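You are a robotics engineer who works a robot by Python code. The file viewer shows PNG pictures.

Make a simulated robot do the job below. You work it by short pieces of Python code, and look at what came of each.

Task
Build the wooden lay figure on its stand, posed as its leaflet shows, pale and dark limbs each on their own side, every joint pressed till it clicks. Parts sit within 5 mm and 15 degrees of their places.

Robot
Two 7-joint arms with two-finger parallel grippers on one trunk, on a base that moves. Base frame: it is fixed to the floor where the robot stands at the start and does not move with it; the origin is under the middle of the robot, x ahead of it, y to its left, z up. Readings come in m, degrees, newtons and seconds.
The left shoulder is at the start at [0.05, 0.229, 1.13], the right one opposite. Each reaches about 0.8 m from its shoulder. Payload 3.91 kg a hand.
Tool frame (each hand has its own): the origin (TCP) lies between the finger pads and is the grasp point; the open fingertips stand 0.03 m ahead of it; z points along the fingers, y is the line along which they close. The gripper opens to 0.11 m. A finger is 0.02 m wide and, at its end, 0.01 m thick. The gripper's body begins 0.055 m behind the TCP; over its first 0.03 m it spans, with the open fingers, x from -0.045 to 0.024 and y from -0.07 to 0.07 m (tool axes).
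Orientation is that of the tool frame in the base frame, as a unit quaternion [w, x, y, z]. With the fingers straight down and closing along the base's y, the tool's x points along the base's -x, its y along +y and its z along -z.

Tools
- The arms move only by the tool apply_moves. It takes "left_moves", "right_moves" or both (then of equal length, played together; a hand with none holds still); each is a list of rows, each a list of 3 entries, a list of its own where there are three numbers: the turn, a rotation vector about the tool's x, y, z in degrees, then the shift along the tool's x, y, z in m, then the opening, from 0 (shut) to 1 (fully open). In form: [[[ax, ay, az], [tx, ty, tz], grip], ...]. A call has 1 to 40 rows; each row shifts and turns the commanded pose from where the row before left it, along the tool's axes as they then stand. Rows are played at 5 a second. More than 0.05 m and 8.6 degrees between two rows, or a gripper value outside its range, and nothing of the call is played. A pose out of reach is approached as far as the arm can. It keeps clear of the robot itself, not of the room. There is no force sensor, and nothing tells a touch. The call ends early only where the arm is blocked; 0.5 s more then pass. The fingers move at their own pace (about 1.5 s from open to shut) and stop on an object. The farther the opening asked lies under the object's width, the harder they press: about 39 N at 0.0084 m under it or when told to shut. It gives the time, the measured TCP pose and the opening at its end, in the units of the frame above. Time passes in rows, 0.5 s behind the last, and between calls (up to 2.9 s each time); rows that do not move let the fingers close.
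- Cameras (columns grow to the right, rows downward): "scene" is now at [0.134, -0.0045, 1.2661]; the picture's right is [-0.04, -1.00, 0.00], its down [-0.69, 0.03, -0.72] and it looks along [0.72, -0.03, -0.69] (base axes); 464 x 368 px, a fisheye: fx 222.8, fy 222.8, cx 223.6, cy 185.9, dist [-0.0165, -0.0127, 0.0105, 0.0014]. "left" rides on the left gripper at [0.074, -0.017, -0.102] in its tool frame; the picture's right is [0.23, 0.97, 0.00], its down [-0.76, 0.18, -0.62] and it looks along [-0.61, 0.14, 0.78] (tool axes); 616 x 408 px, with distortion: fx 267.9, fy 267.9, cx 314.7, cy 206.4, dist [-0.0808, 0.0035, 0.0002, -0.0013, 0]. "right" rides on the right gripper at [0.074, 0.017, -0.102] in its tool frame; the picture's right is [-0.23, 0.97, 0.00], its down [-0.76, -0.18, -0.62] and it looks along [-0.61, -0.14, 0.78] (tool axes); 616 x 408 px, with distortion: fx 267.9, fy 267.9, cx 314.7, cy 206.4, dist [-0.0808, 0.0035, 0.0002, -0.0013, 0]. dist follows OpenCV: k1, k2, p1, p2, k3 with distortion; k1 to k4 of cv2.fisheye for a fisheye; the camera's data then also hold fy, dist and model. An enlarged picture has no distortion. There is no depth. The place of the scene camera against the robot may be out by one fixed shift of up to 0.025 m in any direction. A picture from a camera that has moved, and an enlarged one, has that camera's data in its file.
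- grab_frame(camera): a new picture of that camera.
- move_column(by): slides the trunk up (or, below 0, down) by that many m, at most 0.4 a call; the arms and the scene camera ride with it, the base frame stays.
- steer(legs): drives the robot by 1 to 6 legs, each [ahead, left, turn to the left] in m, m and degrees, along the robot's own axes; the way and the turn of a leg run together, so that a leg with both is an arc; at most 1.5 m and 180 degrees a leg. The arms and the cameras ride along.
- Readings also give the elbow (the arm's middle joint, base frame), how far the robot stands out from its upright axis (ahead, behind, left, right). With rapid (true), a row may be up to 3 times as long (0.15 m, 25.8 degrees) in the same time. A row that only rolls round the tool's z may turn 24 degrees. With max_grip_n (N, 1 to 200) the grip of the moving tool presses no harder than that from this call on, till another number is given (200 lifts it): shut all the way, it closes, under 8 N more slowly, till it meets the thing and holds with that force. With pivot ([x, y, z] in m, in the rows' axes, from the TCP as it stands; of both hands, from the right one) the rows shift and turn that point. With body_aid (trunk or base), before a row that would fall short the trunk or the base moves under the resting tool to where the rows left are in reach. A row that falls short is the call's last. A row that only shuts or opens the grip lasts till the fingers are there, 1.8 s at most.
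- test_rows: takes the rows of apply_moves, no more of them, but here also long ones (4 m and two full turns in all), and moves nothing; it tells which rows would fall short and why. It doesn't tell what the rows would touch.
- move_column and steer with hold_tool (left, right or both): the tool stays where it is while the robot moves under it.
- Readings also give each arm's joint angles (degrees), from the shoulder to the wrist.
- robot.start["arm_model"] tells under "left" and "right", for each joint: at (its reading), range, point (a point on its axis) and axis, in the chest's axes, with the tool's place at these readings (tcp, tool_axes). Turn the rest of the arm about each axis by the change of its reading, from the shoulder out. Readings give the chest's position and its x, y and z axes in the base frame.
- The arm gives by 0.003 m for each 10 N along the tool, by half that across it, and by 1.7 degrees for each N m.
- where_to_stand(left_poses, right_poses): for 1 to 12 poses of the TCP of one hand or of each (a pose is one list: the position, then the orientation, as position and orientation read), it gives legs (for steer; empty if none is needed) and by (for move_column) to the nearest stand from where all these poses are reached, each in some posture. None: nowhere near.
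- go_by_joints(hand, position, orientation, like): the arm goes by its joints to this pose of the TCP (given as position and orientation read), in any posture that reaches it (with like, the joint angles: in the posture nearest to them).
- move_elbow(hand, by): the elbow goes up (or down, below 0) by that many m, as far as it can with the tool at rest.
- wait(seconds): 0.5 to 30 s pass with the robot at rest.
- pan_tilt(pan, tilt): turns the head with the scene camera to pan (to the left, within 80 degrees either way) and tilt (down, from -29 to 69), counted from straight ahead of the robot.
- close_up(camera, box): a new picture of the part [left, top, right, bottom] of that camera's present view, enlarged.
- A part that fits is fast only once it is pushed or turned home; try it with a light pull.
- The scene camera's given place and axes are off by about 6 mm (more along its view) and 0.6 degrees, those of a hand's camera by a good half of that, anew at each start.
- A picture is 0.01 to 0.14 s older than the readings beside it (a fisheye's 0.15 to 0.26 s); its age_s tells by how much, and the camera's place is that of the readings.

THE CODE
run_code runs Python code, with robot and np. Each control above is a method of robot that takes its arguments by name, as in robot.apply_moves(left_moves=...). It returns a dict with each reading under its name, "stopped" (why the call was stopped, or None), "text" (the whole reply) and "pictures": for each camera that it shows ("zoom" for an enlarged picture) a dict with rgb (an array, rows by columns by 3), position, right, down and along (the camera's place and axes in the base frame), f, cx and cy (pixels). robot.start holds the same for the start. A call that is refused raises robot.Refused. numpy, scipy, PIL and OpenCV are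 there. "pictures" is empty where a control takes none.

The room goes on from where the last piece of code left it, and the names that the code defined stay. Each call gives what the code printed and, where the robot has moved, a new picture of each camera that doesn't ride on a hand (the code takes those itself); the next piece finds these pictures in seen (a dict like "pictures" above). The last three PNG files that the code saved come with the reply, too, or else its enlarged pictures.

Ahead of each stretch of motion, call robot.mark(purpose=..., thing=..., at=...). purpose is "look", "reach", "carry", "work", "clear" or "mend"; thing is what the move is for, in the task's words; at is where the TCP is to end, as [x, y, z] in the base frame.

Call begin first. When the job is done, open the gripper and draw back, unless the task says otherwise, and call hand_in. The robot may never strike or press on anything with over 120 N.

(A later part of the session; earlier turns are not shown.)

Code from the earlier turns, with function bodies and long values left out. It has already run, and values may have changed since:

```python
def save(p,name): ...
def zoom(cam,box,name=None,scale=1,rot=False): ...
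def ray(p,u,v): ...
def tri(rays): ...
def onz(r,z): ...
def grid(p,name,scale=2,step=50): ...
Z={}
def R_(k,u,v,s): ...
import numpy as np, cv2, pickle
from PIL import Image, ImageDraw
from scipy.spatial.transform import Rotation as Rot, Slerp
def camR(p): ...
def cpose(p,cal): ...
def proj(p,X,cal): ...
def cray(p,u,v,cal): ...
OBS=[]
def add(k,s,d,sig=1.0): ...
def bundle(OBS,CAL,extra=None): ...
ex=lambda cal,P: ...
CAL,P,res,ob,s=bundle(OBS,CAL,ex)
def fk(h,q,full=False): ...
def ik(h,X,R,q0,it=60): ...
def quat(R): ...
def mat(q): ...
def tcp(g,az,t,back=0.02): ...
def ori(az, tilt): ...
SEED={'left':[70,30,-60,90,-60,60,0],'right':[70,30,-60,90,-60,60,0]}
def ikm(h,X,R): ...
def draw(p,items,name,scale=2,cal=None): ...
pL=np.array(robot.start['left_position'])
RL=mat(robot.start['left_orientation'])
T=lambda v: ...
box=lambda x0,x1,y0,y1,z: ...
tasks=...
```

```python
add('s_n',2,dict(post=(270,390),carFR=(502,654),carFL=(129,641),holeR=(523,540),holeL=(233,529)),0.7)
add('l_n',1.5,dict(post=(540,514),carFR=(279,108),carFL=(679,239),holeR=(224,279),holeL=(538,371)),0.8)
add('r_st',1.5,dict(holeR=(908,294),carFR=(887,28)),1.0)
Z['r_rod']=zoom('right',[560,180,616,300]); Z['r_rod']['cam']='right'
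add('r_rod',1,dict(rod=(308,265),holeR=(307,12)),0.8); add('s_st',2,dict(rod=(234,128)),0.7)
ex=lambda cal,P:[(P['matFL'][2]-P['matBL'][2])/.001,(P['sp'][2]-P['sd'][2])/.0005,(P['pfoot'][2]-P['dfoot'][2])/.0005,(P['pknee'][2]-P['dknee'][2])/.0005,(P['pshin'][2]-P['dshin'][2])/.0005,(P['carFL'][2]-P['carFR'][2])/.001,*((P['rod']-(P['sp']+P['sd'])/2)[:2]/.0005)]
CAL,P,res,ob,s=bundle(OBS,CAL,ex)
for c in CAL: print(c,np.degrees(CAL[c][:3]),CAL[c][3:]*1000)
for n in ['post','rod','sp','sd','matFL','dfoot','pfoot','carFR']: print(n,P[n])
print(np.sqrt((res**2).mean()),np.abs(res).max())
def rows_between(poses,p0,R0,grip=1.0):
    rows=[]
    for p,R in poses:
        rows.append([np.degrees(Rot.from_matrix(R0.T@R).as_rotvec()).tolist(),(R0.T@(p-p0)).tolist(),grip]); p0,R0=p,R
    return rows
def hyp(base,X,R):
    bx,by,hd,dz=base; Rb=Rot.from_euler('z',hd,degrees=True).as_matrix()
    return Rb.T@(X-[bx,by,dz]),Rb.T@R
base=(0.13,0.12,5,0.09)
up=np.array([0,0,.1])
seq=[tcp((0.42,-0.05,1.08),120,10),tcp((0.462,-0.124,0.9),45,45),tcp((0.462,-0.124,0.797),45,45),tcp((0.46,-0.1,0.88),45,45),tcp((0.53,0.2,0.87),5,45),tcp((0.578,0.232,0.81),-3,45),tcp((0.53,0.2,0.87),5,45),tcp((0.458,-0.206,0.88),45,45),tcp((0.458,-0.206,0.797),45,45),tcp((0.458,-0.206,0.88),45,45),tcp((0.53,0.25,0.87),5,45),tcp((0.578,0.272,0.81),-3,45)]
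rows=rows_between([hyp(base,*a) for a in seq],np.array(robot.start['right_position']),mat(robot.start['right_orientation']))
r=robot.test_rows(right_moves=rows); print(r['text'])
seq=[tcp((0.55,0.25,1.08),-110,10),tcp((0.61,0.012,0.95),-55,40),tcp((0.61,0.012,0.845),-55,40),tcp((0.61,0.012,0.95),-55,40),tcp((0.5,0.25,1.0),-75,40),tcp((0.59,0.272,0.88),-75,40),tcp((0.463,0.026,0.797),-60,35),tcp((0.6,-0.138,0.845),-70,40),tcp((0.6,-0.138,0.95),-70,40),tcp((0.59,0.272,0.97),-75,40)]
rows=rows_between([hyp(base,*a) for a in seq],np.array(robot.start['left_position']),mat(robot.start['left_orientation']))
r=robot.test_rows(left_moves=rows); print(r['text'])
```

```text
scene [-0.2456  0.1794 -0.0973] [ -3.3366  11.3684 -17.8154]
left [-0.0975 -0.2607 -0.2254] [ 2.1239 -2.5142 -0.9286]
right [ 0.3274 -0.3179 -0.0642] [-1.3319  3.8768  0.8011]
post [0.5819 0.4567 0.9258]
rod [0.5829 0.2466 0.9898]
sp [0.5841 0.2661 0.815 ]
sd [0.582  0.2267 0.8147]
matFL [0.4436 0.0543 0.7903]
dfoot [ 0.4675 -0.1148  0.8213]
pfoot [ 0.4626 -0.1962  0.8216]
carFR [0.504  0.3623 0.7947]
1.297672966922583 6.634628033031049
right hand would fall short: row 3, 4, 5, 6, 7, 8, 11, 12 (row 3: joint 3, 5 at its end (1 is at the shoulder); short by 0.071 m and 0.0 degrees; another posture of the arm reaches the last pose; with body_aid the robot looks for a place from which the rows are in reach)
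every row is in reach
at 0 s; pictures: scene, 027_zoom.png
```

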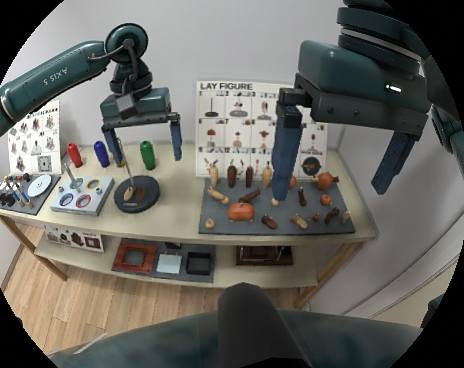

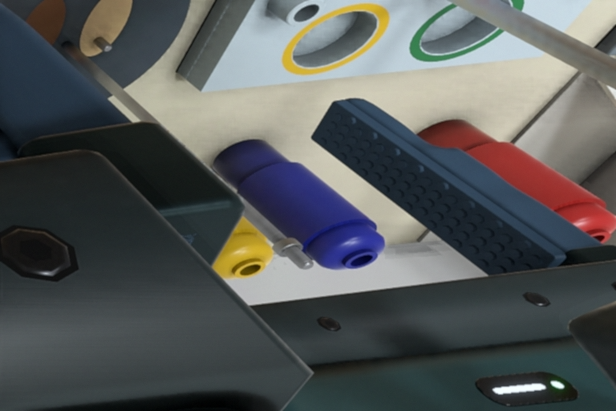

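```python
import time
for o,r_ in zip(ob,res):
    if np.abs(r_).max()>2.5: print(o[:2],r_)
OBS=[o for o in OBS if o[1] not in ('carFR','carFL')]
ex=lambda cal,P:[(P['matFL'][2]-P['matBL'][2])/.001,(P['sp'][2]-P['sd'][2])/.0005,(P['pfoot'][2]-P['dfoot'][2])/.0005,(P['pknee'][2]-P['dknee'][2])/.0005,(P['pshin'][2]-P['dshin'][2])/.0005,*((P['rod']-(P['sp']+P['sd'])/2)[:2]/.0005)]
CAL,P,res,ob,s=bundle(OBS,CAL,ex)
for c in CAL: print(c,np.degrees(CAL[c][:3]),CAL[c][3:]*1000)
for n in ['post','rod','sp','sd','matFL','dfoot','pfoot']: print(n,P[n])
print(np.sqrt((res**2).mean()),np.abs(res).max())
pR0=np.array(robot.start['right_position']); RR0=mat(robot.start['right_orientation'])
def feetseq(t): return [tcp((0.45,-0.08,1.05),120,10),tcp((0.462,-0.124,0.9),45,t),tcp((0.462,-0.124,0.797),45,t),tcp((0.46,-0.1,0.88),45,t),tcp((0.53,0.2,0.87),5,t),tcp((0.578,0.232,0.81),-3,t),tcp((0.53,0.2,0.87),5,t),tcp((0.458,-0.206,0.88),45,t),tcp((0.458,-0.206,0.797),45,t),tcp((0.458,-0.206,0.88),45,t),tcp((0.53,0.25,0.87),5,t),tcp((0.578,0.272,0.81),-3,t)]
t0=time.time()
for bx in (0.03,0.08):
  for by,hd in ((0.13,0),(0.19,0),(0.12,10)):
    for dz in (0,0.09):
        base=(bx,by,hd,dz)
        r=robot.test_rows(right_moves=rows_between([hyp(base,*a) for a in feetseq(42)],pR0,RR0)); print(base,r['text'][:150])
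print(time.time()-t0)
```

```text
('s_st', 'F') [ 0.0642 -2.629 ]
('s_n', 'carFR') [3.6164 6.6346]
('s_n', 'carFL') [-1.6545  4.6082]
('s_n', 'holeR') [ 1.2912 -2.6696]
('l_n', 'carFR') [-3.6973 -2.3175]
('r_st', 'carFR') [5.4153 4.736 ]
scene [-0.2043  0.1573  0.1168] [ -4.5971  12.8285 -17.4972]
left [-0.0109  0.292  -0.0533] [ 0.4309 -0.5999 -0.3215]
right [ 0.119  -0.3507 -0.0398] [-0.7005  1.5833 -0.087 ]
post [0.5821 0.4581 0.9285]
rod [0.5859 0.25   0.9885]
sp [0.5871 0.2698 0.8123]
sd [0.585  0.2302 0.8123]
matFL [0.4449 0.0563 0.7882]
dfoot [ 0.47   -0.1147  0.8168]
pfoot [ 0.4653 -0.1967  0.8168]
0.3782697444436824 1.3558739748159119
(0.03, 0.13, 0, 0) every row is in reach
(0.03, 0.13, 0, 0.09) every row is in reach
(0.03, 0.19, 0, 0) every row is in reach
(0.03, 0.19, 0, 0.09) every row is in reach
(0.03, 0.12, 10, 0) every row is in reach
(0.03, 0.12, 10, 0.09) right hand would fall short: row 5, 8, 11 (row 5: joint 5 at its end (1 is at the shoulder); short by 0.163 m and 21.0 degrees; another posture of the
(0.08, 0.13, 0, 0) every row is in reach
(0.08, 0.13, 0, 0.09) right hand would fall short: row 5, 8, 11 (row 5: joint 5 at its end (1 is at the shoulder); short by 0.181 m and 23.0 degrees; another posture of the
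(0.08, 0.19, 0, 0) every row is in reach
(0.08, 0.19, 0, 0.09) right hand would fall short: row 5, 6, 8, 11 (row 5: joint 5 at its end (1 is at the shoulder); short by 0.147 m and 19.0 degrees; another posture of 
(0.08, 0.12, 10, 0) right hand would fall short: row 5, 8, 11 (row 5: joint 4 at its end (1 is at the shoulder); short by 0.293 m and 37.0 degrees; another posture of the
(0.08, 0.12, 10, 0.09) right hand would fall short: row 3, 4, 5, 6, 7, 8, 11, 12 (row 3: joint 5 at its end (1 is at the shoulder); short by 0.053 m and 0.0 degrees; another
7.099884748458862
at 0 s; pictures: scene
```

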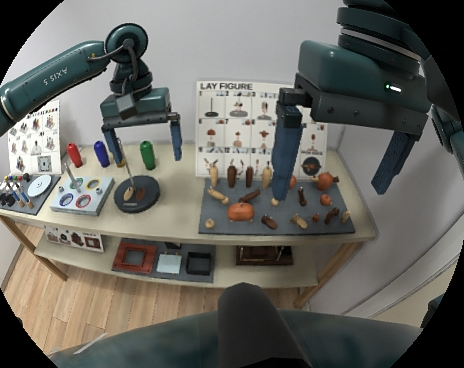

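```python
pL0=np.array(robot.start['left_position']); RL0=mat(robot.start['left_orientation'])
def pp(pick,a1,put,a2,t,h1=0.1,h2=0.05):
    pick=np.array(pick); put=np.array(put)
    return [tcp(pick+[0,0,h1],a1,t),tcp(pick,a1,t),tcp(pick+[0,0,h1],a1,t),tcp(put+[0,0,h2],a2,t),tcp(put,a2,t)]
st=[tcp((0.45,-0.08,1.05),120,10)]
S={}
S['R legs']=st+pp((0.603,-0.087,0.845),45,(0.586,0.23,0.88),70,35)+pp((0.48,-0.33,0.797),45,(0.586,0.23,0.9),70,35)+pp((0.607,-0.037,0.845),45,(0.586,0.23,0.97),70,35)
S['R trunk']=st+pp((0.494,-0.054,0.81),90,(0.586,0.25,1.01),87,15)+pp((0.53,-0.314,0.797),60,(0.586,0.25,1.04),70,15)+pp((0.59,-0.328,0.825),90,(0.586,0.25,1.08),87,15)+pp((0.464,-0.258,0.797),60,(0.586,0.25,1.11),70,15)
S['R top']=st+pp((0.59,-0.21,0.82),60,(0.586,0.25,1.14),70,15)+pp((0.52,-0.055,0.797),110,(0.586,0.21,1.09),87,15)+pp((0.51,-0.15,0.797),130,(0.586,0.345,1.14),87,15)+pp((0.51,-0.23,0.797),45,(0.586,0.16,1.14),87,15)
S['R hands']=st+pp((0.455,-0.36,0.81),90,(0.586,0.32,1.21),87,20)+pp((0.455,-0.29,0.81),90,(0.586,0.185,1.21),87,20)
sl=[tcp((0.55,0.25,1.08),-110,10)]
S['L legs']=sl+pp((0.61,0.012,0.845),-55,(0.587,0.27,0.88),-75,35)+pp((0.463,0.026,0.797),-60,(0.587,0.27,0.9),-75,35)+pp((0.6,-0.138,0.845),-65,(0.587,0.27,0.97),-75,40)
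S['L up']=sl+pp((0.52,-0.025,0.797),-115,(0.588,0.29,1.09),-93,25)
for bx,by,hd in ((0.08,0.13,0),(0.10,0.14,0),(0.08,0.10,0)):
  for k in S:
    for dz in ((0,) if 'legs' in k else (0,0.1)):
        base=(bx,by,hd,dz)
        if k[0]=='R': 
            try: tx=robot.test_rows(right_moves=rows_between([hyp(base,*a) for a in S[k]],pR0,RR0))['text']
            except robot.Refused as e: tx=str(e)
        else: tx=robot.test_rows(left_moves=rows_between([hyp(base,*a) for a in S[k]],pL0,RL0))['text']
        print(base,k,tx[:150])
```

```text
(0.08, 0.13, 0, 0) R legs every row is in reach
(0.08, 0.13, 0, 0) R trunk row 17 goes too far
(0.08, 0.13, 0, 0.1) R trunk row 17 goes too far
(0.08, 0.13, 0, 0) R top row 17 goes too far
(0.08, 0.13, 0, 0.1) R top row 17 goes too far
(0.08, 0.13, 0, 0) R hands right hand would fall short: row 5, 6, 7 (row 5: the arm would meet the other arm; short by 0.107 m and 0.0 degrees; another posture of the arm reache
(0.08, 0.13, 0, 0.1) R hands right hand would fall short: row 5, 6, 7, 8, 9, 10 (row 5: the arm would meet the other arm; short by 0.103 m and 0.0 degrees; another posture of the 
(0.08, 0.13, 0, 0) L legs every row is in reach
(0.08, 0.13, 0, 0) L up every row is in reach
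(0.08, 0.13, 0, 0.1) L up every row is in reach
(0.1, 0.14, 0, 0) R legs every row is in reach
(0.1, 0.14, 0, 0) R trunk row 17 goes too far
(0.1, 0.14, 0, 0.1) R trunk row 17 goes too far
(0.1, 0.14, 0, 0) R top row 17 goes too far
(0.1, 0.14, 0, 0.1) R top row 17 goes too far
(0.1, 0.14, 0, 0) R hands right hand would fall short: row 5, 6, 7 (row 5: the arm would meet the other arm; short by 0.064 m and 0.0 degrees; another posture of the arm reache
(0.1, 0.14, 0, 0.1) R hands right hand would fall short: row 5, 6, 7 (row 5: the arm would meet the other arm; short by 0.133 m and 0.0 degrees; another posture of the arm reache
(0.1, 0.14, 0, 0) L legs every row is in reach
(0.1, 0.14, 0, 0) L up every row is in reach
(0.1, 0.14, 0, 0.1) L up every row is in reach
(0.08, 0.1, 0, 0) R legs right hand would fall short: row 5, 6, 11 (row 5: the arm would meet the other arm; short by 0.007 m and 1.0 degrees; another posture of the arm reach
(0.08, 0.1, 0, 0) R trunk row 17 goes too far
(0.08, 0.1, 0, 0.1) R trunk row 17 goes too far
(0.08, 0.1, 0, 0) R top row 17 goes too far
(0.08, 0.1, 0, 0.1) R top row 17 goes too far
(0.08, 0.1, 0, 0) R hands right hand would fall short: row 5, 6, 7, 11 (row 5: the arm would meet the other arm; short by 0.134 m and 0.0 degrees; the last pose is in reach wit
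(0.08, 0.1, 0, 0.1) R hands right hand would fall short: row 5, 6, 7 (row 5: the arm would meet the other arm; short by 0.175 m and 1.0 degrees; another posture of the arm reache
(0.08, 0.1, 0, 0) L legs every row is in reach
(0.08, 0.1, 0, 0) L up every row is in reach
(0.08, 0.1, 0, 0.1) L up every row is in reach
at 0 s; pictures: scene
```

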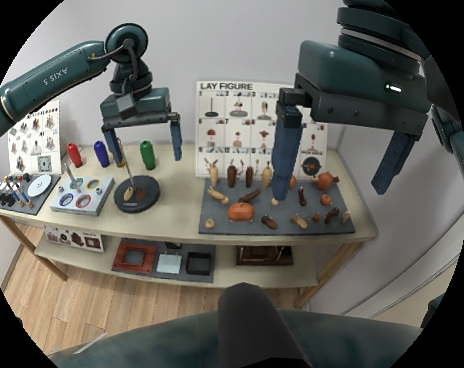

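```python
def test2(base,seqR,parkL=None):
    rr=rows_between([hyp(base,*a) for a in seqR],pR0,RR0)
    pk=parkL or tcp((0.55,0.50,1.1),-100,30)
    ll=rows_between([hyp(base,*pk)]*len(rr),pL0,RL0)
    try: return robot.test_rows(right_moves=rr,left_moves=ll)['text']
    except robot.Refused as e: return str(e)
S2={}
S2['feet']=feetseq(42)
S2['pelvis waist']=st+pp((0.494,-0.054,0.81),90,(0.586,0.25,1.01),87,15)+pp((0.53,-0.314,0.797),60,(0.586,0.25,1.04),70,15)
S2['chest neck']=st+pp((0.59,-0.328,0.825),90,(0.586,0.25,1.08),87,15)+pp((0.464,-0.258,0.797),60,(0.586,0.25,1.11),70,15)
S2['head dup']=st+pp((0.59,-0.21,0.82),60,(0.586,0.25,1.14),70,15)+pp((0.52,-0.055,0.797),110,(0.586,0.21,1.09),87,15)
S2['fore']=st+pp((0.51,-0.15,0.797),130,(0.586,0.345,1.14),87,15)+pp((0.51,-0.23,0.797),45,(0.586,0.16,1.14),87,15)
S2['hands']=S['R hands']
for bx,by,hd in ((0.08,0.14,0),(0.10,0.14,0),(0.09,0.16,0)):
  for k in S2:
    for dz in ((0,-0.04) if k=='feet' else (0,0.1)):
        base=(bx,by,hd,dz); print(base,k,test2(base,S2[k])[:130])
```

```text
(0.08, 0.14, 0, 0) feet every row is in reach
(0.08, 0.14, 0, -0.04) feet every row is in reach
(0.08, 0.14, 0, 0) pelvis waist every row is in reach
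(0.08, 0.14, 0, 0.1) pelvis waist every row is in reach
(0.08, 0.14, 0, 0) chest neck every row is in reach
(0.08, 0.14, 0, 0.1) chest neck every row is in reach
(0.08, 0.14, 0, 0) head dup every row is in reach
(0.08, 0.14, 0, 0.1) head dup every row is in reach
(0.08, 0.14, 0, 0) fore right hand would fall short: row 5, 6 (row 5: joint 2 at its end (1 is at the shoulder); short by 0.056 m and 5.0 degrees; another
(0.08, 0.14, 0, 0.1) fore right hand would fall short: row 5, 6 (row 5: joint 2 at its end (1 is at the shoulder); short by 0.016 m and 1.0 degrees; another
(0.08, 0.14, 0, 0) hands right hand would fall short: row 5, 6 (row 5: the arm would meet the robot's body; short by 0.052 m and 0.0 degrees; another postu
(0.08, 0.14, 0, 0.1) hands every row is in reach
(0.1, 0.14, 0, 0) feet every row is in reach
(0.1, 0.14, 0, -0.04) feet right hand would fall short: row 5, 8, 11 (row 5: joint 4 at its end (1 is at the shoulder); short by 0.276 m and 35.0 degrees; an
(0.1, 0.14, 0, 0) pelvis waist every row is in reach
(0.1, 0.14, 0, 0.1) pelvis waist every row is in reach
(0.1, 0.14, 0, 0) chest neck every row is in reach
(0.1, 0.14, 0, 0.1) chest neck every row is in reach
(0.1, 0.14, 0, 0) head dup every row is in reach
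(0.1, 0.14, 0, 0.1) head dup every row is in reach
(0.1, 0.14, 0, 0) fore right hand would fall short: row 5, 6 (row 5: the arm would meet the robot's body; short by 0.041 m and 3.0 degrees; another postu
(0.1, 0.14, 0, 0.1) fore every row is in reach
(0.1, 0.14, 0, 0) hands right hand would fall short: row 5, 6 (row 5: the arm is stretched; short by 0.037 m and 0.0 degrees; another posture of the arm r
(0.1, 0.14, 0, 0.1) hands every row is in reach
(0.09, 0.16, 0, 0) feet every row is in reach
(0.09, 0.16, 0, -0.04) feet every row is in reach
(0.09, 0.16, 0, 0) pelvis waist every row is in reach
(0.09, 0.16, 0, 0.1) pelvis waist every row is in reach
(0.09, 0.16, 0, 0) chest neck every row is in reach
(0.09, 0.16, 0, 0.1) chest neck every row is in reach
(0.09, 0.16, 0, 0) head dup every row is in reach
(0.09, 0.16, 0, 0.1) head dup every row is in reach
(0.09, 0.16, 0, 0) fore right hand would fall short: row 5, 6 (row 5: joint 2 at its end (1 is at the shoulder); short by 0.032 m and 2.0 degrees; another
(0.09, 0.16, 0, 0.1) fore every row is in reach
(0.09, 0.16, 0, 0) hands right hand would fall short: row 5, 6 (row 5: the arm is stretched; short by 0.03 m and 0.0 degrees; another posture of the arm re
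(0.09, 0.16, 0, 0.1) hands every row is in reach
at 0 s; pictures: scene
```

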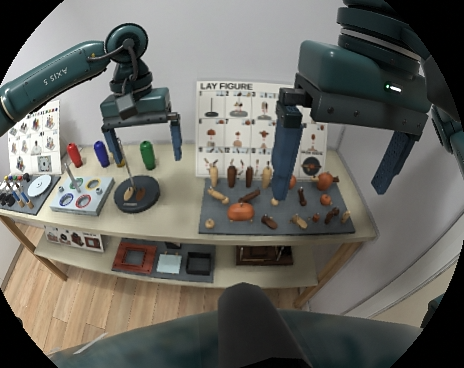

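```python
def rawpx(p,X):
    # pixel in the plain (distorted) picture p of the world point X
    o,R=cpose(p,CAL); Y=(np.atleast_2d(X)-o)@R
    if p['model']=='fisheye':
        r=np.hypot(Y[:,0],Y[:,1]); th=np.arctan2(r,Y[:,2]); k=p['dist']
        td=th*(1+k[0]*th**2+k[1]*th**4+k[2]*th**6+k[3]*th**8)
        return np.stack([p['f']*td*Y[:,0]/r+p['cx'],p['f']*td*Y[:,1]/r+p['cy']],1)
    K=np.array([[p['f'],0,p['cx']],[0,p['f'],p['cy']],[0,0,1]])
    return cv2.projectPoints(Y,np.zeros(3),np.zeros(3),K,np.array(p['dist']))[0].reshape(-1,2)
EPOCH=0; NZ=[0]
def frame(cam):
    p=robot.grab_frame(camera=cam)['pictures'][cam]; p['cam']=cam; p['ep']=EPOCH; return p
def look(fr,X,half=30):
    u,v=rawpx(fr,X)[0]; H,W=fr['rgb'].shape[:2]; hy=half*(1 if fr['cam']=='scene' else 2/3)
    u=np.clip(u,half,W-half); v=np.clip(v,hy,H-hy)
    p=zoom(fr['cam'],[u-half,v-hy,u+half,v+hy]); p['cam']=fr['cam']; p['ep']=EPOCH
    NZ[0]+=1; p['id']='z%d'%NZ[0]; Z[p['id']]=p; return p
for k in Z: Z[k]['ep']=0
fl=frame('left'); fs=frame('scene'); fr_=frame('right')
a=look(fl,(P['sp']+P['sd'])/2,30); b=look(fl,P['dfoot'],36); c=look(fs,P['rod'],15); d=zoom('left',[30,165,90,205]); 
print(a['f'],b['f'],c['f'],a['rgb'].shape,c['rgb'].shape)
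im=Image.new('RGB',(1232,875)); im.paste(Image.fromarray(a['rgb']),(0,0)); im.paste(Image.fromarray(b['rgb']),(616,0)); im.paste(Image.fromarray(c['rgb']),(0,411)); im.paste(Image.fromarray(d['rgb']).rotate(180),(616,411)); im.save('a.png')
```

```text
2711.8 1595.7 1730.9 (411, 616, 3) (464, 464, 3)
at 0 s; pictures: a.png
```

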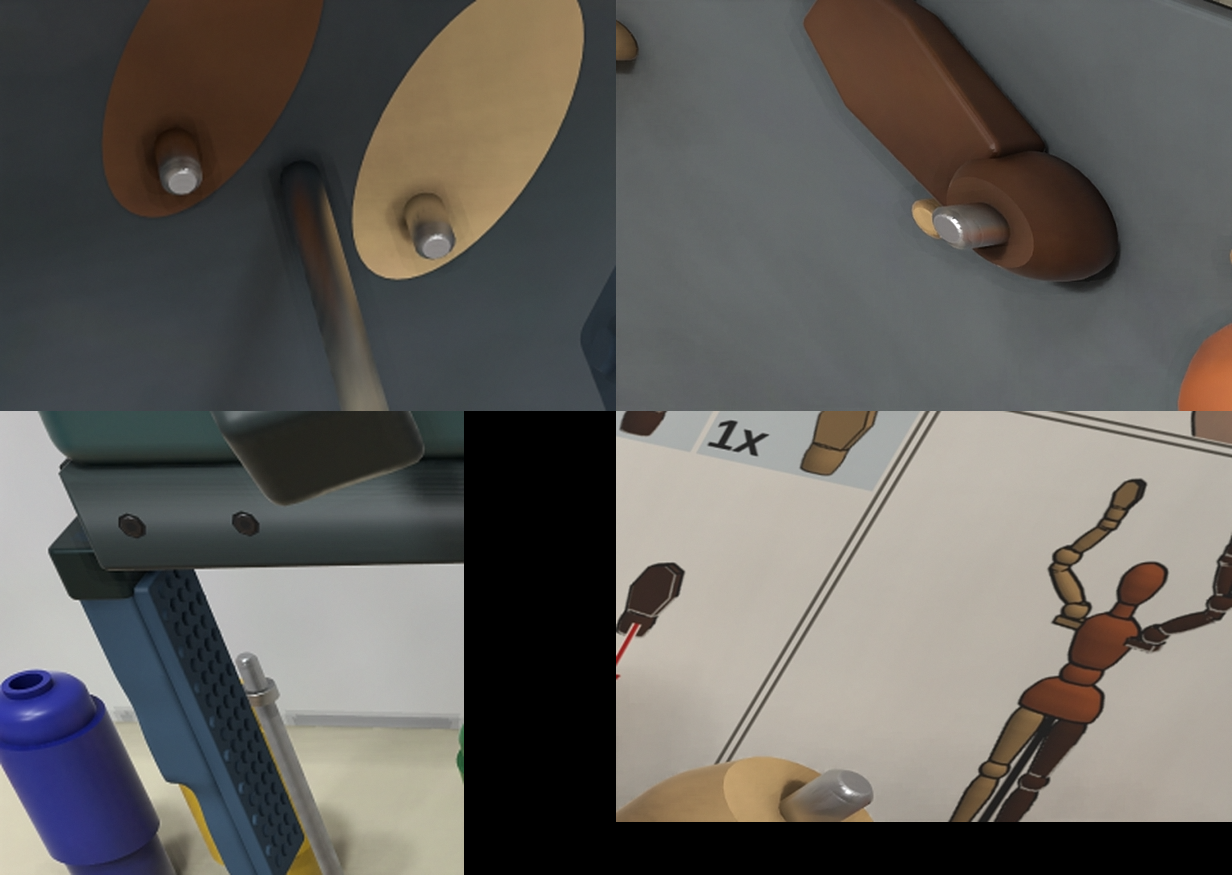

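```python
from scipy.spatial import ConvexHull
def circ(C,r,n=48,ax=None):
    a=np.linspace(0,2*np.pi,n,endpoint=False)
    if ax is None: e1,e2=np.array([1.,0,0]),np.array([0,1.,0])
    else:
        e1=np.cross(ax,[0,1,0.]); e1/=np.linalg.norm(e1); e2=np.cross(ax,e1)
    return np.asarray(C)+r*(np.outer(np.cos(a),e1)+np.outer(np.sin(a),e2))
def resample(poly,n):
    q=np.vstack([poly,poly[:1]]); d=np.r_[0,np.cumsum(np.linalg.norm(np.diff(q,axis=0),axis=1))]
    s=np.linspace(0,d[-1],n,endpoint=False); pts=np.stack([np.interp(s,d,q[:,0]),np.interp(s,d,q[:,1])],1)
    t=np.roll(pts,-1,0)-np.roll(pts,1,0); t/=np.linalg.norm(t,axis=1)[:,None]+1e-12
    nrm=np.stack([t[:,1],-t[:,0]],1)
    if np.mean(np.sum(nrm*(pts-pts.mean(0)),1))<0: nrm=-nrm
    return pts,nrm
def hull(p,X,n=60):
    uv=proj(p,X,CAL); return resample(uv[ConvexHull(uv).vertices],n)
PR,PT,PH=0.003,0.002,0.009
def pinmodel(p,X):
    X=np.array(X); z=np.array([0,0,1.])
    s,n=hull(p,np.vstack([circ(X,PT),circ(X-.001*z,PR),circ(X-PH*z,PR)]),60)
    t,m=resample(proj(p,circ(X,PT),CAL),30)
    c=proj(p,X,CAL); b=proj(p,X-PH*z,CAL); 
    w=np.where((s-b)@(c-b)<0.15*np.sum((c-b)**2),0.4,1.0)
    return np.vstack([s,t]),np.vstack([n,m]),np.r_[w,np.ones(30)]
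def grads(p,sig):
    key=('g',round(sig,1))
    I=np.sqrt(p['rgb'].astype(np.float32)/255); I=cv2.GaussianBlur(I,(0,0),sig)
    return cv2.Sobel(I,-1,1,0,ksize=3)/8*sig,cv2.Sobel(I,-1,0,1,ksize=3)/8*sig
def samp(G,uv):
    sh=uv.shape[:-1]; m=uv.reshape(-1,2).astype(np.float32); N=len(m); W=1000; pad=(-N)%W
    m=np.vstack([m,np.zeros((pad,2),np.float32)]).reshape(-1,W,2)
    return cv2.remap(G,m[...,0],m[...,1],cv2.INTER_LINEAR).reshape(-1,G.shape[2])[:N].reshape(*sh,-1)
def bestshift(p,pts,nrm,w,rad,sig):
    gx,gy=grads(p,sig)
    def score(D):
        uv=pts[None]+D[:,None]; g=samp(gx,uv)*nrm[None,:,:1]+samp(gy,uv)*nrm[None,:,1:]
        return (np.tanh(np.linalg.norm(g,axis=2)/0.06)*w).sum(1)/w.sum()
    st=max(sig*.6,.7); a=np.arange(-rad,rad+st,st); D=np.stack(np.meshgrid(a,a),-1).reshape(-1,2); D=D[np.hypot(*D.T)<=rad+st]
    d=D[np.argmax(score(D))]
    a=np.linspace(-st,st,11); D=d+np.stack(np.meshgrid(a,a),-1).reshape(-1,2); sc=score(D)
    return D[np.argmax(sc)],sc.max()
def mmpx(p,X):
    o,R=cpose(p,CAL); return ((np.array(X)-o)@R)[2]/p['f']
TILES=[]
def tile(p,c,half,curves,label):
    S_=150; k=S_/(2*half); M=np.array([[k,0,S_/2-k*c[0]],[0,k,S_/2-k*c[1]]])
    im=cv2.warpAffine((255*(p['rgb']/255.)**.75).astype(np.uint8),M,(S_,S_),flags=cv2.INTER_CUBIC); im=Image.fromarray(im); d=ImageDraw.Draw(im)
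    for q in curves: 
        for u,v in (q-c)*k+S_/2: d.point((u,v),fill=(0,255,0))
    d.text((2,1),label,fill=(255,255,0)); TILES.append(im)
def montage(name='m.png',cols=8):
    n=len(TILES)
    if not n: return
    cols=min(cols,n); im=Image.new('RGB',(150*cols,150*((n+cols-1)//cols)))
    for i,t in enumerate(TILES): im.paste(t,(150*(i%cols),150*(i//cols)))
    im.save(name); TILES.clear()
def fitpin(p,X,rad=0.003,label=''):
    s=mmpx(p,X); pts,nrm,w=pinmodel(p,X); sig=max(1.0,0.00018/s)
    d,sc=bestshift(p,pts,nrm,w,rad/s,sig); c=proj(p,X,CAL)+d
    tile(p,c,0.009/s,[pts+d],'%s %s %.2f'%(p['cam'][0],label,sc)); return c,sc,d*s
def seepin(fr,X,rad=0.003,label=''):
    u,v=rawpx(fr,X)[0]; H,W=fr['rgb'].shape[:2]; o,R=cpose(fr,CAL); Y=(np.array(X)-o)@R
    if Y[2]<0.03 or not(8<u<W-8 and 8<v<H-8) or np.hypot(Y[0],Y[1])/Y[2]>1.7: return None
    dist=np.linalg.norm(Y); half=max(30 if fr['cam']=='scene' else 45,1.5*(0.012+rad)/dist*fr['f'])
    p=look(fr,X,half); c,sc,d=fitpin(p,X,rad,label); return p,c,sc,d
PINS=['sp','sd','rod','pfoot','dfoot','pshin','dshin','pknee','dknee','pthigh','dthigh','pelvis','waist','chest','chestp','chestd','neck','pup','dup','pfore','dfore']
vis={'scene':[n for n in PINS if n!='pfore'],'left':['sp','sd','pfoot','dfoot','pknee','pelvis','dup','pfore','dfore','pthigh','dshin','chestp'],'right':[n for n in PINS if n!='sd']}
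NEW=[]
for fr in (fs,fl,fr_):
    for n in vis[fr['cam']]:
        r=seepin(fr,P[n],0.002,n)
        if r: NEW.append((r[0]['id'],n,r[1][0],r[1][1],r[2]))
montage()
```

```text
at 0 s; pictures: m.png
```

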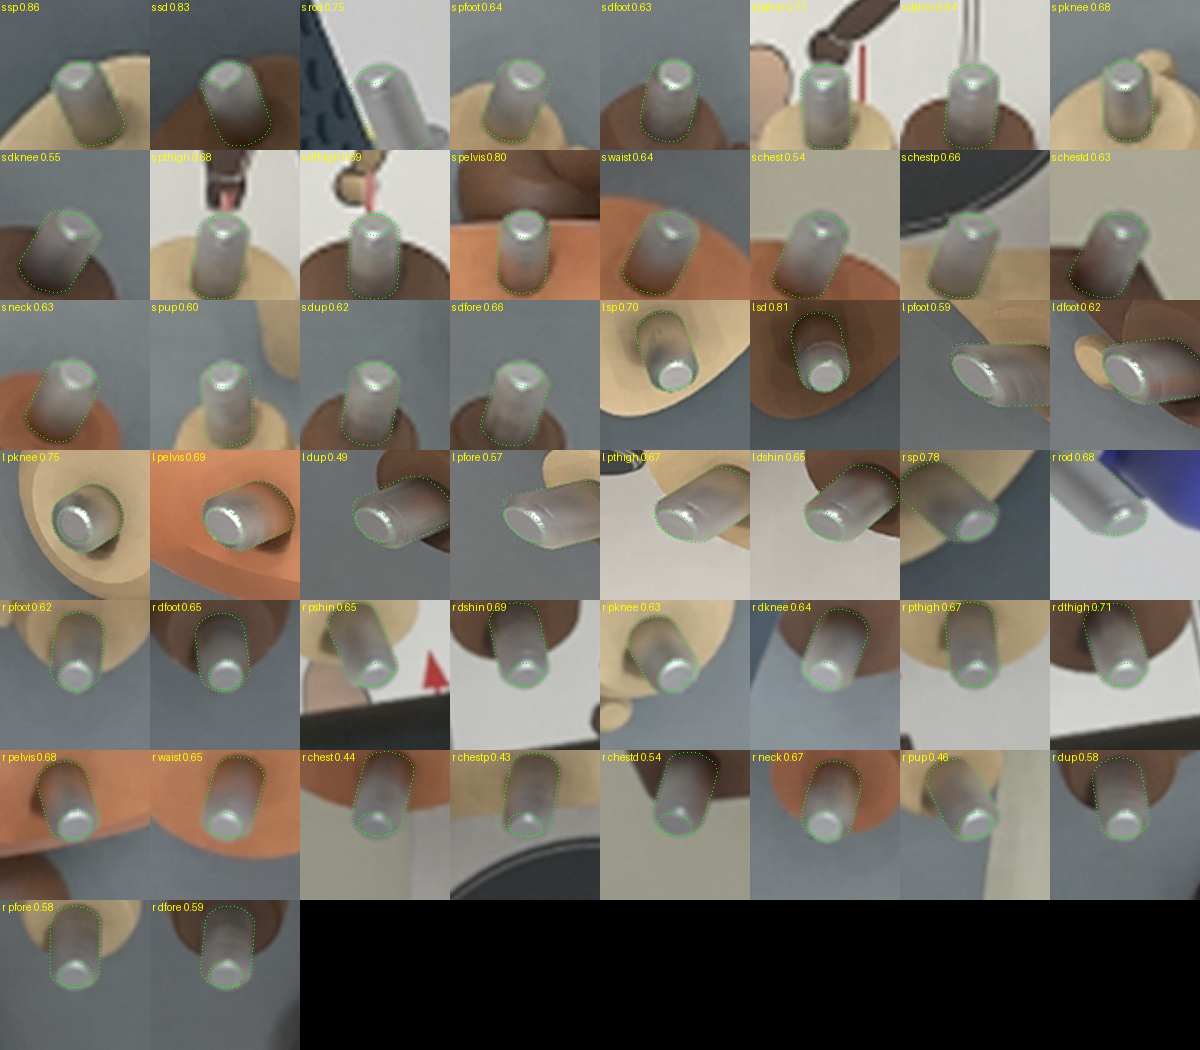

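```python
PH=0.0095
OBS=[o for o in OBS if o[1] in ('matFL','matBL','post','holeR','holeL')]
OBS=[(k,n,u,v,1.0) for k,n,u,v,s in OBS]
OBS+=[(k,n,u,v,max(0.5,0.00015/mmpx(Z[k],P[n]))) for k,n,u,v,sc in NEW]
CAL,P,res,ob,s=bundle(OBS,CAL,ex)
for c in CAL: print(c,np.degrees(CAL[c][:3]),CAL[c][3:]*1000)
print(np.sqrt((res**2).mean()),np.abs(res).max(),P['rod'],P['matFL'])

CMD={}; GRIP={'left':1.0,'right':1.0}; LAST={}
def azt(R):
    y=R[:,1]; az=np.degrees(np.arctan2(y[0],-y[1])); f=np.array([np.cos(np.radians(az)),np.sin(np.radians(az)),0])
    return az,np.degrees(np.arctan2(R[:,2]@f,-R[2,2]))
def sync(r,hs=('left','right')):
    for h in hs: CMD[h]=(np.array(r[h+'_position'],float),mat(r[h+'_orientation']))
sync(robot.start)
for h in CMD: CMD[h]=(CMD[h][0],ori(180,0))
def W(p,R,g=None,r=0.04,v=1.0): return dict(p=np.array(p,float),R=R,g=g,r=r,v=v)
def plan(h,wps,acc=0.28,start=None):
    p0,R0=start or CMD[h]
    ps=[p0]+[w['p'] for w in wps]; Rs=[R0]+[w['R'] for w in wps]; gs=[GRIP[h]]
    for w in wps: gs.append(gs[-1] if w['g'] is None else w['g'])
    n=len(wps); sl=Slerp(np.arange(n+1),Rot.from_matrix(np.array(Rs))); ps=np.array(ps)
    L=[max(np.linalg.norm(ps[i+1]-ps[i]),Rot.from_matrix(Rs[i].T@Rs[i+1]).magnitude()*0.33,1e-6) for i in range(n)]
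    u=np.concatenate([np.linspace(i,i+1,200,endpoint=False) for i in range(n)]+[[n]])
    X=np.stack([np.interp(u,np.arange(n+1),ps[:,k]) for k in range(3)],1); Q=sl(u); Qm=Q.as_matrix()
    for i in range(1,n):   # round the corners
        r=wps[i-1]['r']; a=min(r/L[i-1],.5); b=min(r/L[i],.5)
        if r<=0: continue
        idx=np.where((u>=i-a)&(u<=i+b))[0]
        if len(idx)<3: continue
        t=np.linspace(0,1,len(idx))[:,None]; A,B=X[idx[0]].copy(),X[idx[-1]].copy()
        X[idx]=(1-t)**2*A+2*t*(1-t)*ps[i]+t**2*B
        ra=Rot.from_matrix(Rs[i].T@Qm[idx[0]]).as_rotvec(); rb=Rot.from_matrix(Rs[i].T@Qm[idx[-1]]).as_rotvec()
        Qm[idx]=Rs[i]@Rot.from_rotvec((1-t)**2*ra+t**2*rb).as_matrix()
    Q=Rot.from_matrix(Qm)
    ds=np.maximum(np.maximum(np.linalg.norm(np.diff(X,axis=0),axis=1)/0.046,np.degrees((Q[:-1].inv()*Q[1:]).magnitude())/8.0),1e-9)
    vm=np.array([wps[min(int(a),n-1)]['v'] for a in u],float); vm[0]=vm[-1]=0.0
    for i in range(1,len(u)): vm[i]=min(vm[i],np.sqrt(vm[i-1]**2+2*acc*ds[i-1]))
    for i in range(len(u)-2,-1,-1): vm[i]=min(vm[i],np.sqrt(vm[i+1]**2+2*acc*ds[i]))
    T=np.r_[0,np.cumsum(2*ds/(vm[1:]+vm[:-1]))]; N=max(1,int(np.ceil(T[-1]-1e-6)))
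    k=np.interp(np.linspace(0,T[-1],N+1)[1:],T,np.arange(len(u)))
    Xs=np.stack([np.interp(k,np.arange(len(u)),X[:,j]) for j in range(3)],1); Qs=Slerp(np.arange(len(u)),Q)(np.clip(k,0,len(u)-1)).as_matrix()
    us=np.interp(k,np.arange(len(u)),u)
    return [(Xs[i],Qs[i],float(gs[min(int(np.ceil(us[i]-1e-9)),n)])) for i in range(N)]
def torows(h,tr,start=None):
    p0,R0=start or CMD[h]; rows=[]
    for p,R,g in tr:
        rows.append([np.degrees(Rot.from_matrix(R0.T@R).as_rotvec()).tolist(),(R0.T@(p-p0)).tolist(),g]); p0,R0=p,R
    return rows
def hold(h,n,g=None): return [(CMD[h][0],CMD[h][1],GRIP[h] if g is None else g)]*n
def report(r,hs):
    for h in hs:
        p=np.array(r[h+'_position']); R=mat(r[h+'_orientation'])
        print(h,'t=%.1f'%r['time_s'],'pos',p,'lag mm',np.round((p-CMD[h][0])*1000,1),'rot',np.round(np.degrees(Rot.from_matrix(R@CMD[h][1].T).as_rotvec()),2),'w',r[h+'_grip_width'],'q',np.round(r[h+'_joint angles']).astype(int),'chest z',r['chest position'][2])
    if r['stopped']: print('STOPPED',r['stopped'])
def play(test=True,dry=False,**kw):
    trs={h:list(kw.pop(h)) for h in ('left','right') if h in kw}; N=max(len(t) for t in trs.values())
    for h in trs: trs[h]+=[trs[h][-1]]*(N-len(trs[h]))
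    if test or dry:
        st=int(np.ceil(N/40)); sub={h:t[::-1][::st][::-1] for h,t in trs.items()}
        tx=robot.test_rows(**{h+'_moves':torows(h,t) for h,t in sub.items()})['text']
        if dry or 'every row is in reach' not in tx:
            print(N,'rows:',tx)
            if dry: return None
            raise RuntimeError('not in reach')
    for a in range(0,N,40):
        r=robot.apply_moves(**{h+'_moves':torows(h,t[a:a+40]) for h,t in trs.items()},**kw)
        for h,t in trs.items(): e=t[a:a+40][-1]; CMD[h]=(e[0],e[1]); GRIP[h]=e[2]
        LAST.clear(); LAST.update(r)
        if r['stopped']: report(r,trs); print(r['text']); raise RuntimeError('stopped')
    report(r,trs); return r
B=np.array([0.09,0.15,0])
LWAIT=np.array([0.53,0.42,1.05])
tr=plan('left',[W(LWAIT-B,ori(-78,45),0.4)])
print(len(tr)); play(left=tr,dry=True)
```

```text
scene [-0.0971  0.0106  0.0573] [ -4.1204  11.5332 -18.0398]
left [0.0972 0.1779 0.0548] [ 1.1417  0.5092 -1.4163]
right [-0.0217 -0.1781 -0.0024] [-1.3598  0.7204  1.1666]
0.3690647486079151 1.263655027732284 [0.5864 0.2504 0.9892] [0.4441 0.0567 0.791 ]
18
18 rows: every row is in reach
at 0 s; pictures: scene
```

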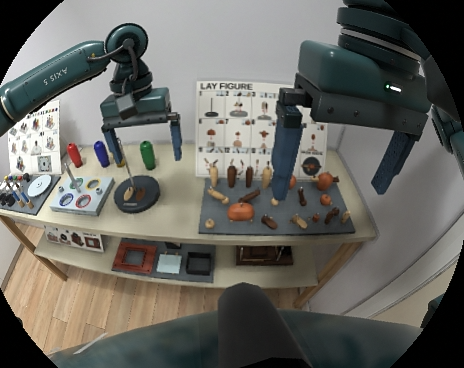

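```python
robot.mark(purpose='reach',thing='stand of the lay figure (left hand to its ready pose, clear of the rod)',at=(LWAIT-B).tolist())
r=play(left=tr,test=False)
fl=frame('left'); save(fl,'a.png')
print(fl['position']-(CMD['left'][0]+CMD['left'][1]@[0.074,-0.017,-0.102]))
print({n:np.round(rawpx(fl,P[n])[0]).tolist() for n in PINS})
```

```text
left t=4.0 pos [0.4417 0.2701 1.0513] lag mm [1.7 0.1 1.3] rot [-0.14 -0.05  0.22] w 0.044 q [ 90  76 -80 104 -52  70 -53] chest z 1.1315
[0.0025 0.0002 0.0009]
{'sp': [181.0, 180.0], 'sd': [196.0, 153.0], 'rod': [117.0, 105.0], 'pfoot': [376.0, -35.0], 'dfoot': [359.0, -4.0], 'pshin': [243.0, -14.0], 'dshin': [280.0, -60.0], 'pknee': [335.0, 65.0], 'dknee': [389.0, -81.0], 'pthigh': [296.0, -79.0], 'dthigh': [263.0, -38.0], 'pelvis': [338.0, 5.0], 'waist': [365.0, -88.0], 'chest': [344.0, -127.0], 'chestp': [332.0, -108.0], 'chestd': [348.0, -126.0], 'neck': [386.0, -55.0], 'pup': [287.0, 24.0], 'dup': [326.0, -33.0], 'pfore': [346.0, -65.0], 'dfore': [356.0, -79.0]}
at 4 s; pictures: scene, a.png
```

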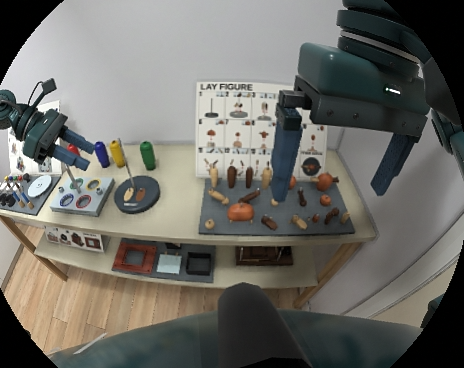

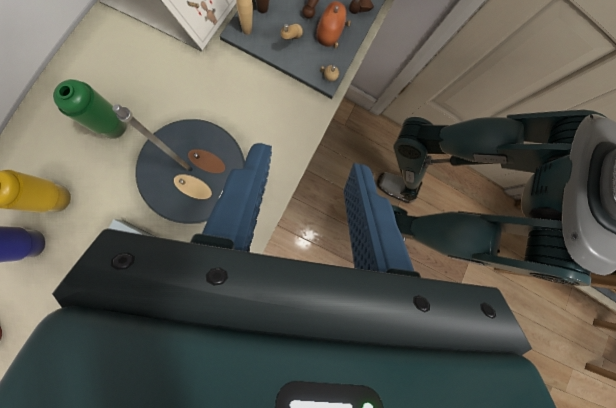

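```python
print({k:v for k,v in LAST.items() if k not in('text','pictures')})
def observe(fr,names,rad=0.004,minsc=0.42,rec=True):
    out={}
    for n in names:
        r=seepin(fr,P[n],rad,n)
        if r and r[2]>=minsc:
            out[n]=r
            if rec: OBS.append((r[0]['id'],n,r[1][0],r[1][1],max(0.5,0.00015/mmpx(r[0],P[n]))))
    print(fr['cam'],{n:(np.round(r[3]*1000,1).tolist(),round(float(r[2]),2)) for n,r in out.items()})
    return out
observe(fl,['sp','sd','rod','pknee','pup','pelvis'],0.006); 
fr_=frame('right'); fs=frame('scene'); print(fr_['position'],fs['position'],fs['along'])
observe(fr_,['sp','pknee','dknee','pshin','chestd']); observe(fs,['sp','rod','pknee','dknee','pshin','chestd'])
montage()
robot.mark(purpose='reach',thing='feet of the lay figure (stand where mat and stand are both in reach)',at=[0.357,0.04,1.13])
r=robot.steer(legs=[[0.09,0.15,0]]); print(r['text'])
```

```text
{'stopped': None, 'time_s': 4.0, 'left_position': [0.4417, 0.2701, 1.0513], 'left_orientation': [0.241, 0.719, -0.58, 0.299], 'left_grip_width': 0.044, 'left_joint angles': [90.0, 76.2, -80.5, 104.4, -52.5, 70.1, -52.9], 'left_elbow': [0.1424, 0.5243, 1.1356], 'right_position': [0.2665, -0.1093, 1.1316], 'right_orientation': [-0.001, 0.0, 1.0, 0.0], 'right_grip_width': 0.11, 'right_joint angles': [98.8, 30.5, -55.6, 126.2, -58.4, 115.0, -74.7], 'right_elbow': [0.3191, -0.3723, 1.1846], "left joints allow a turn about the tool's z of": [120.0, -230.0], 'trunk travel left (down, up)': [-0.35, 0.153], 'robot x, y, heading': [0.0032, -0.0008, -0.1], 'stands out': [0.491, 0.295, 0.587, 0.442], 'chest position': [0.0003, -0.0001, 1.1315], 'chest axes': [[1.0, 0.0, 0.0], [0.0, 1.0, 0.0], [0.0, 0.0, 1.0]], 'head pan, tilt': [-2.5, 43.6]}
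left {'sp': ([-0.4, 1.7], 0.86), 'sd': ([-0.5, 1.8], 0.74), 'rod': ([-0.4, 2.0], 0.61), 'pknee': ([-0.9, 2.2], 0.65), 'pup': ([-0.6, 2.3], 0.62)}
[ 0.1924 -0.0923  1.2343] [ 0.134  -0.0046  1.2679] [ 0.7237 -0.0313 -0.6894]
right {'sp': ([-0.1, -0.1], 0.82), 'pknee': ([0.1, -0.0], 0.63), 'dknee': ([-0.1, 0.0], 0.66), 'pshin': ([-0.0, -0.0], 0.65), 'chestd': ([0.2, -0.4], 0.57)}
scene {'sp': ([0.1, 0.1], 0.87), 'rod': ([0.5, -0.1], 0.65), 'pknee': ([0.2, -0.0], 0.69), 'dknee': ([0.1, 0.0], 0.56), 'pshin': ([0.2, 0.2], 0.79), 'chestd': ([0.1, 0.1], 0.64)}
time_s: 6.2
left_position: [0.5328, 0.4183, 1.0498]
left_orientation: [0.244, 0.717, -0.581, 0.297]
left_grip_width: 0.044
left_joint angles: [90.1, 76.2, -80.5, 104.3, -52.5, 70.2, -53.0]
left_elbow: [0.2345, 0.6737, 1.1337]
right_position: [0.3568, 0.0383, 1.1314]
right_orientation: [-0.001, 0.001, 1.0, 0.0]
right_grip_width: 0.11
right_joint angles: [98.8, 30.5, -55.6, 126.2, -58.4, 115.0, -74.7]
right_elbow: [0.4113, -0.2223, 1.1857]
trunk travel left (down, up): [-0.352, 0.151]
robot x, y, heading: [0.0905, 0.1509, -0.1]
stands out: [0.491, 0.295, 0.587, 0.442]
chest position: [0.0908, 0.1486, 1.1314]
chest axes: [[1.0, -0.0016, -0.0001], [0.0016, 1.0, -0.0003], [0.0001, 0.0003, 1.0]]
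head pan, tilt: [-2.5, 43.6]
at 6 s; pictures: scene, m.png
```

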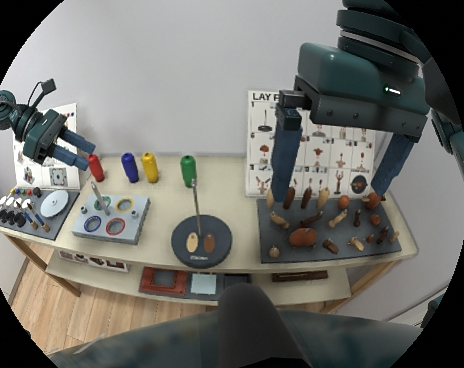

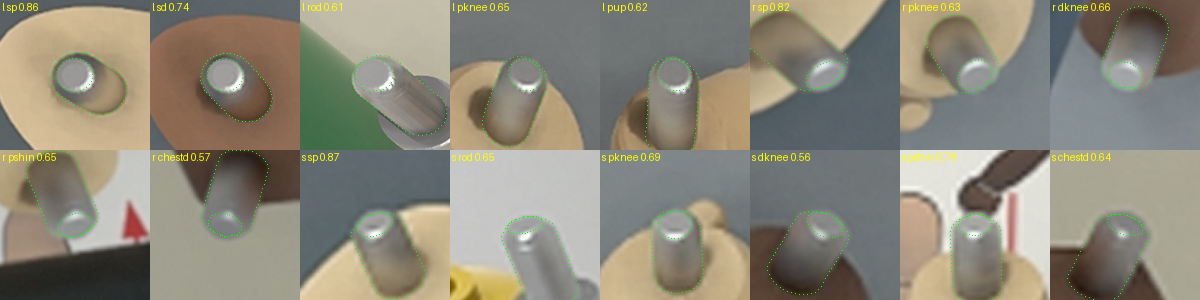

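```python
LAST.clear(); LAST.update(r); EPOCH=1
fl=frame('left'); fr_=frame('right'); fs=frame('scene')
im=Image.new('RGB',(1232,408)); im.paste(Image.fromarray(fl['rgb']),(0,0)); im.paste(Image.fromarray(fr_['rgb']),(616,0)); im.save('a.png')
observe(fl,['sp','sd','rod','pknee','pup'],0.005)
observe(fr_,['sp','sd','pknee','pelvis','dfoot','pfoot','pup','dup','pfore','neck','dknee'],0.004)
observe(fs,['sp','sd','rod','pknee','pelvis','dfoot','pfoot','neck','dknee','waist','dfore','pfore','dup','pthigh','dshin'],0.004)
montage()
```

```text
left {'pknee': ([0.1, 2.2], 0.6)}
right {'pknee': ([-0.9, 0.8], 0.57), 'pelvis': ([-1.0, 1.1], 0.77), 'dfoot': ([-1.0, 0.8], 0.67), 'pfoot': ([-0.8, 0.8], 0.57), 'pup': ([-1.1, 0.8], 0.58), 'dup': ([-1.2, 0.9], 0.75), 'neck': ([-1.1, 1.0], 0.76), 'dknee': ([-1.2, 0.8], 0.68)}
scene {'pknee': ([-1.0, -0.5], 0.72), 'pelvis': ([-0.7, -0.4], 0.82), 'dfoot': ([-0.9, -0.5], 0.66), 'pfoot': ([-1.1, -0.6], 0.65), 'neck': ([-1.1, -0.6], 0.77), 'dknee': ([-0.8, -0.4], 0.72), 'waist': ([-0.6, -0.4], 0.75), 'dfore': ([-0.6, -0.8], 0.79), 'pfore': ([-1.1, -0.3], 0.74), 'dup': ([-1.0, -0.4], 0.76), 'pthigh': ([-1.2, -0.1], 0.68), 'dshin': ([-1.1, -0.2], 0.68)}
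at 6 s; pictures: a.png, m.png
```

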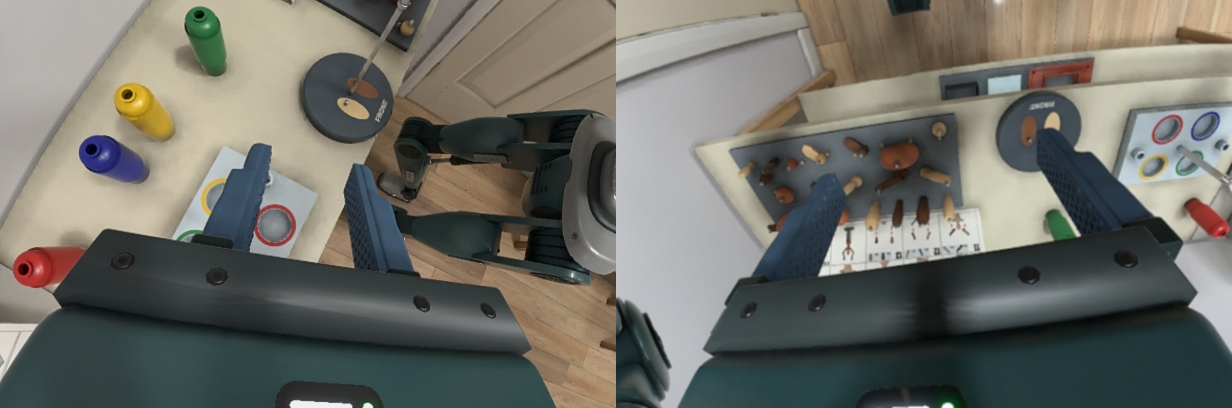

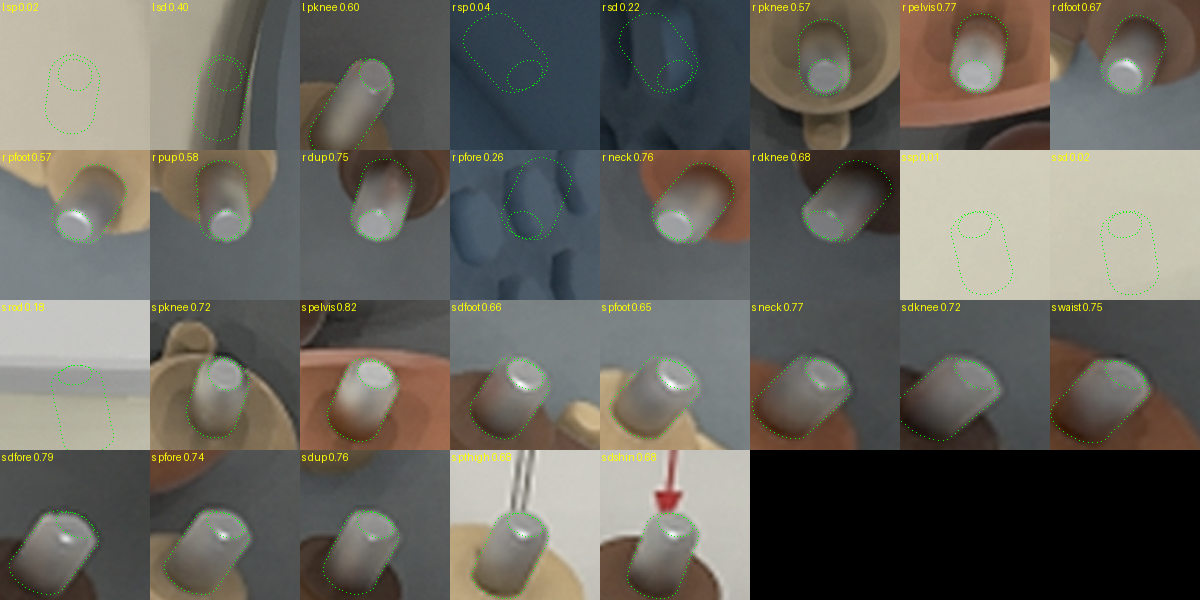

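```python
OBS=[o for o in OBS if not(Z[o[0]]['ep']==1 and o[1] in('sp','sd','rod'))]
for k,c,b,nm,sc in [('s2','scene',[155,170,255,280],'a.png',2),('l2','left',[285,0,445,150],'b.png',1.5),('r2','right',[365,80,485,180],'c.png',1.5)]:
    Z[k]=zoom(c,b,nm,sc); Z[k]['cam']=c; Z[k]['ep']=1
```

```text
at 6 s; pictures: a.png, b.png, c.png
```

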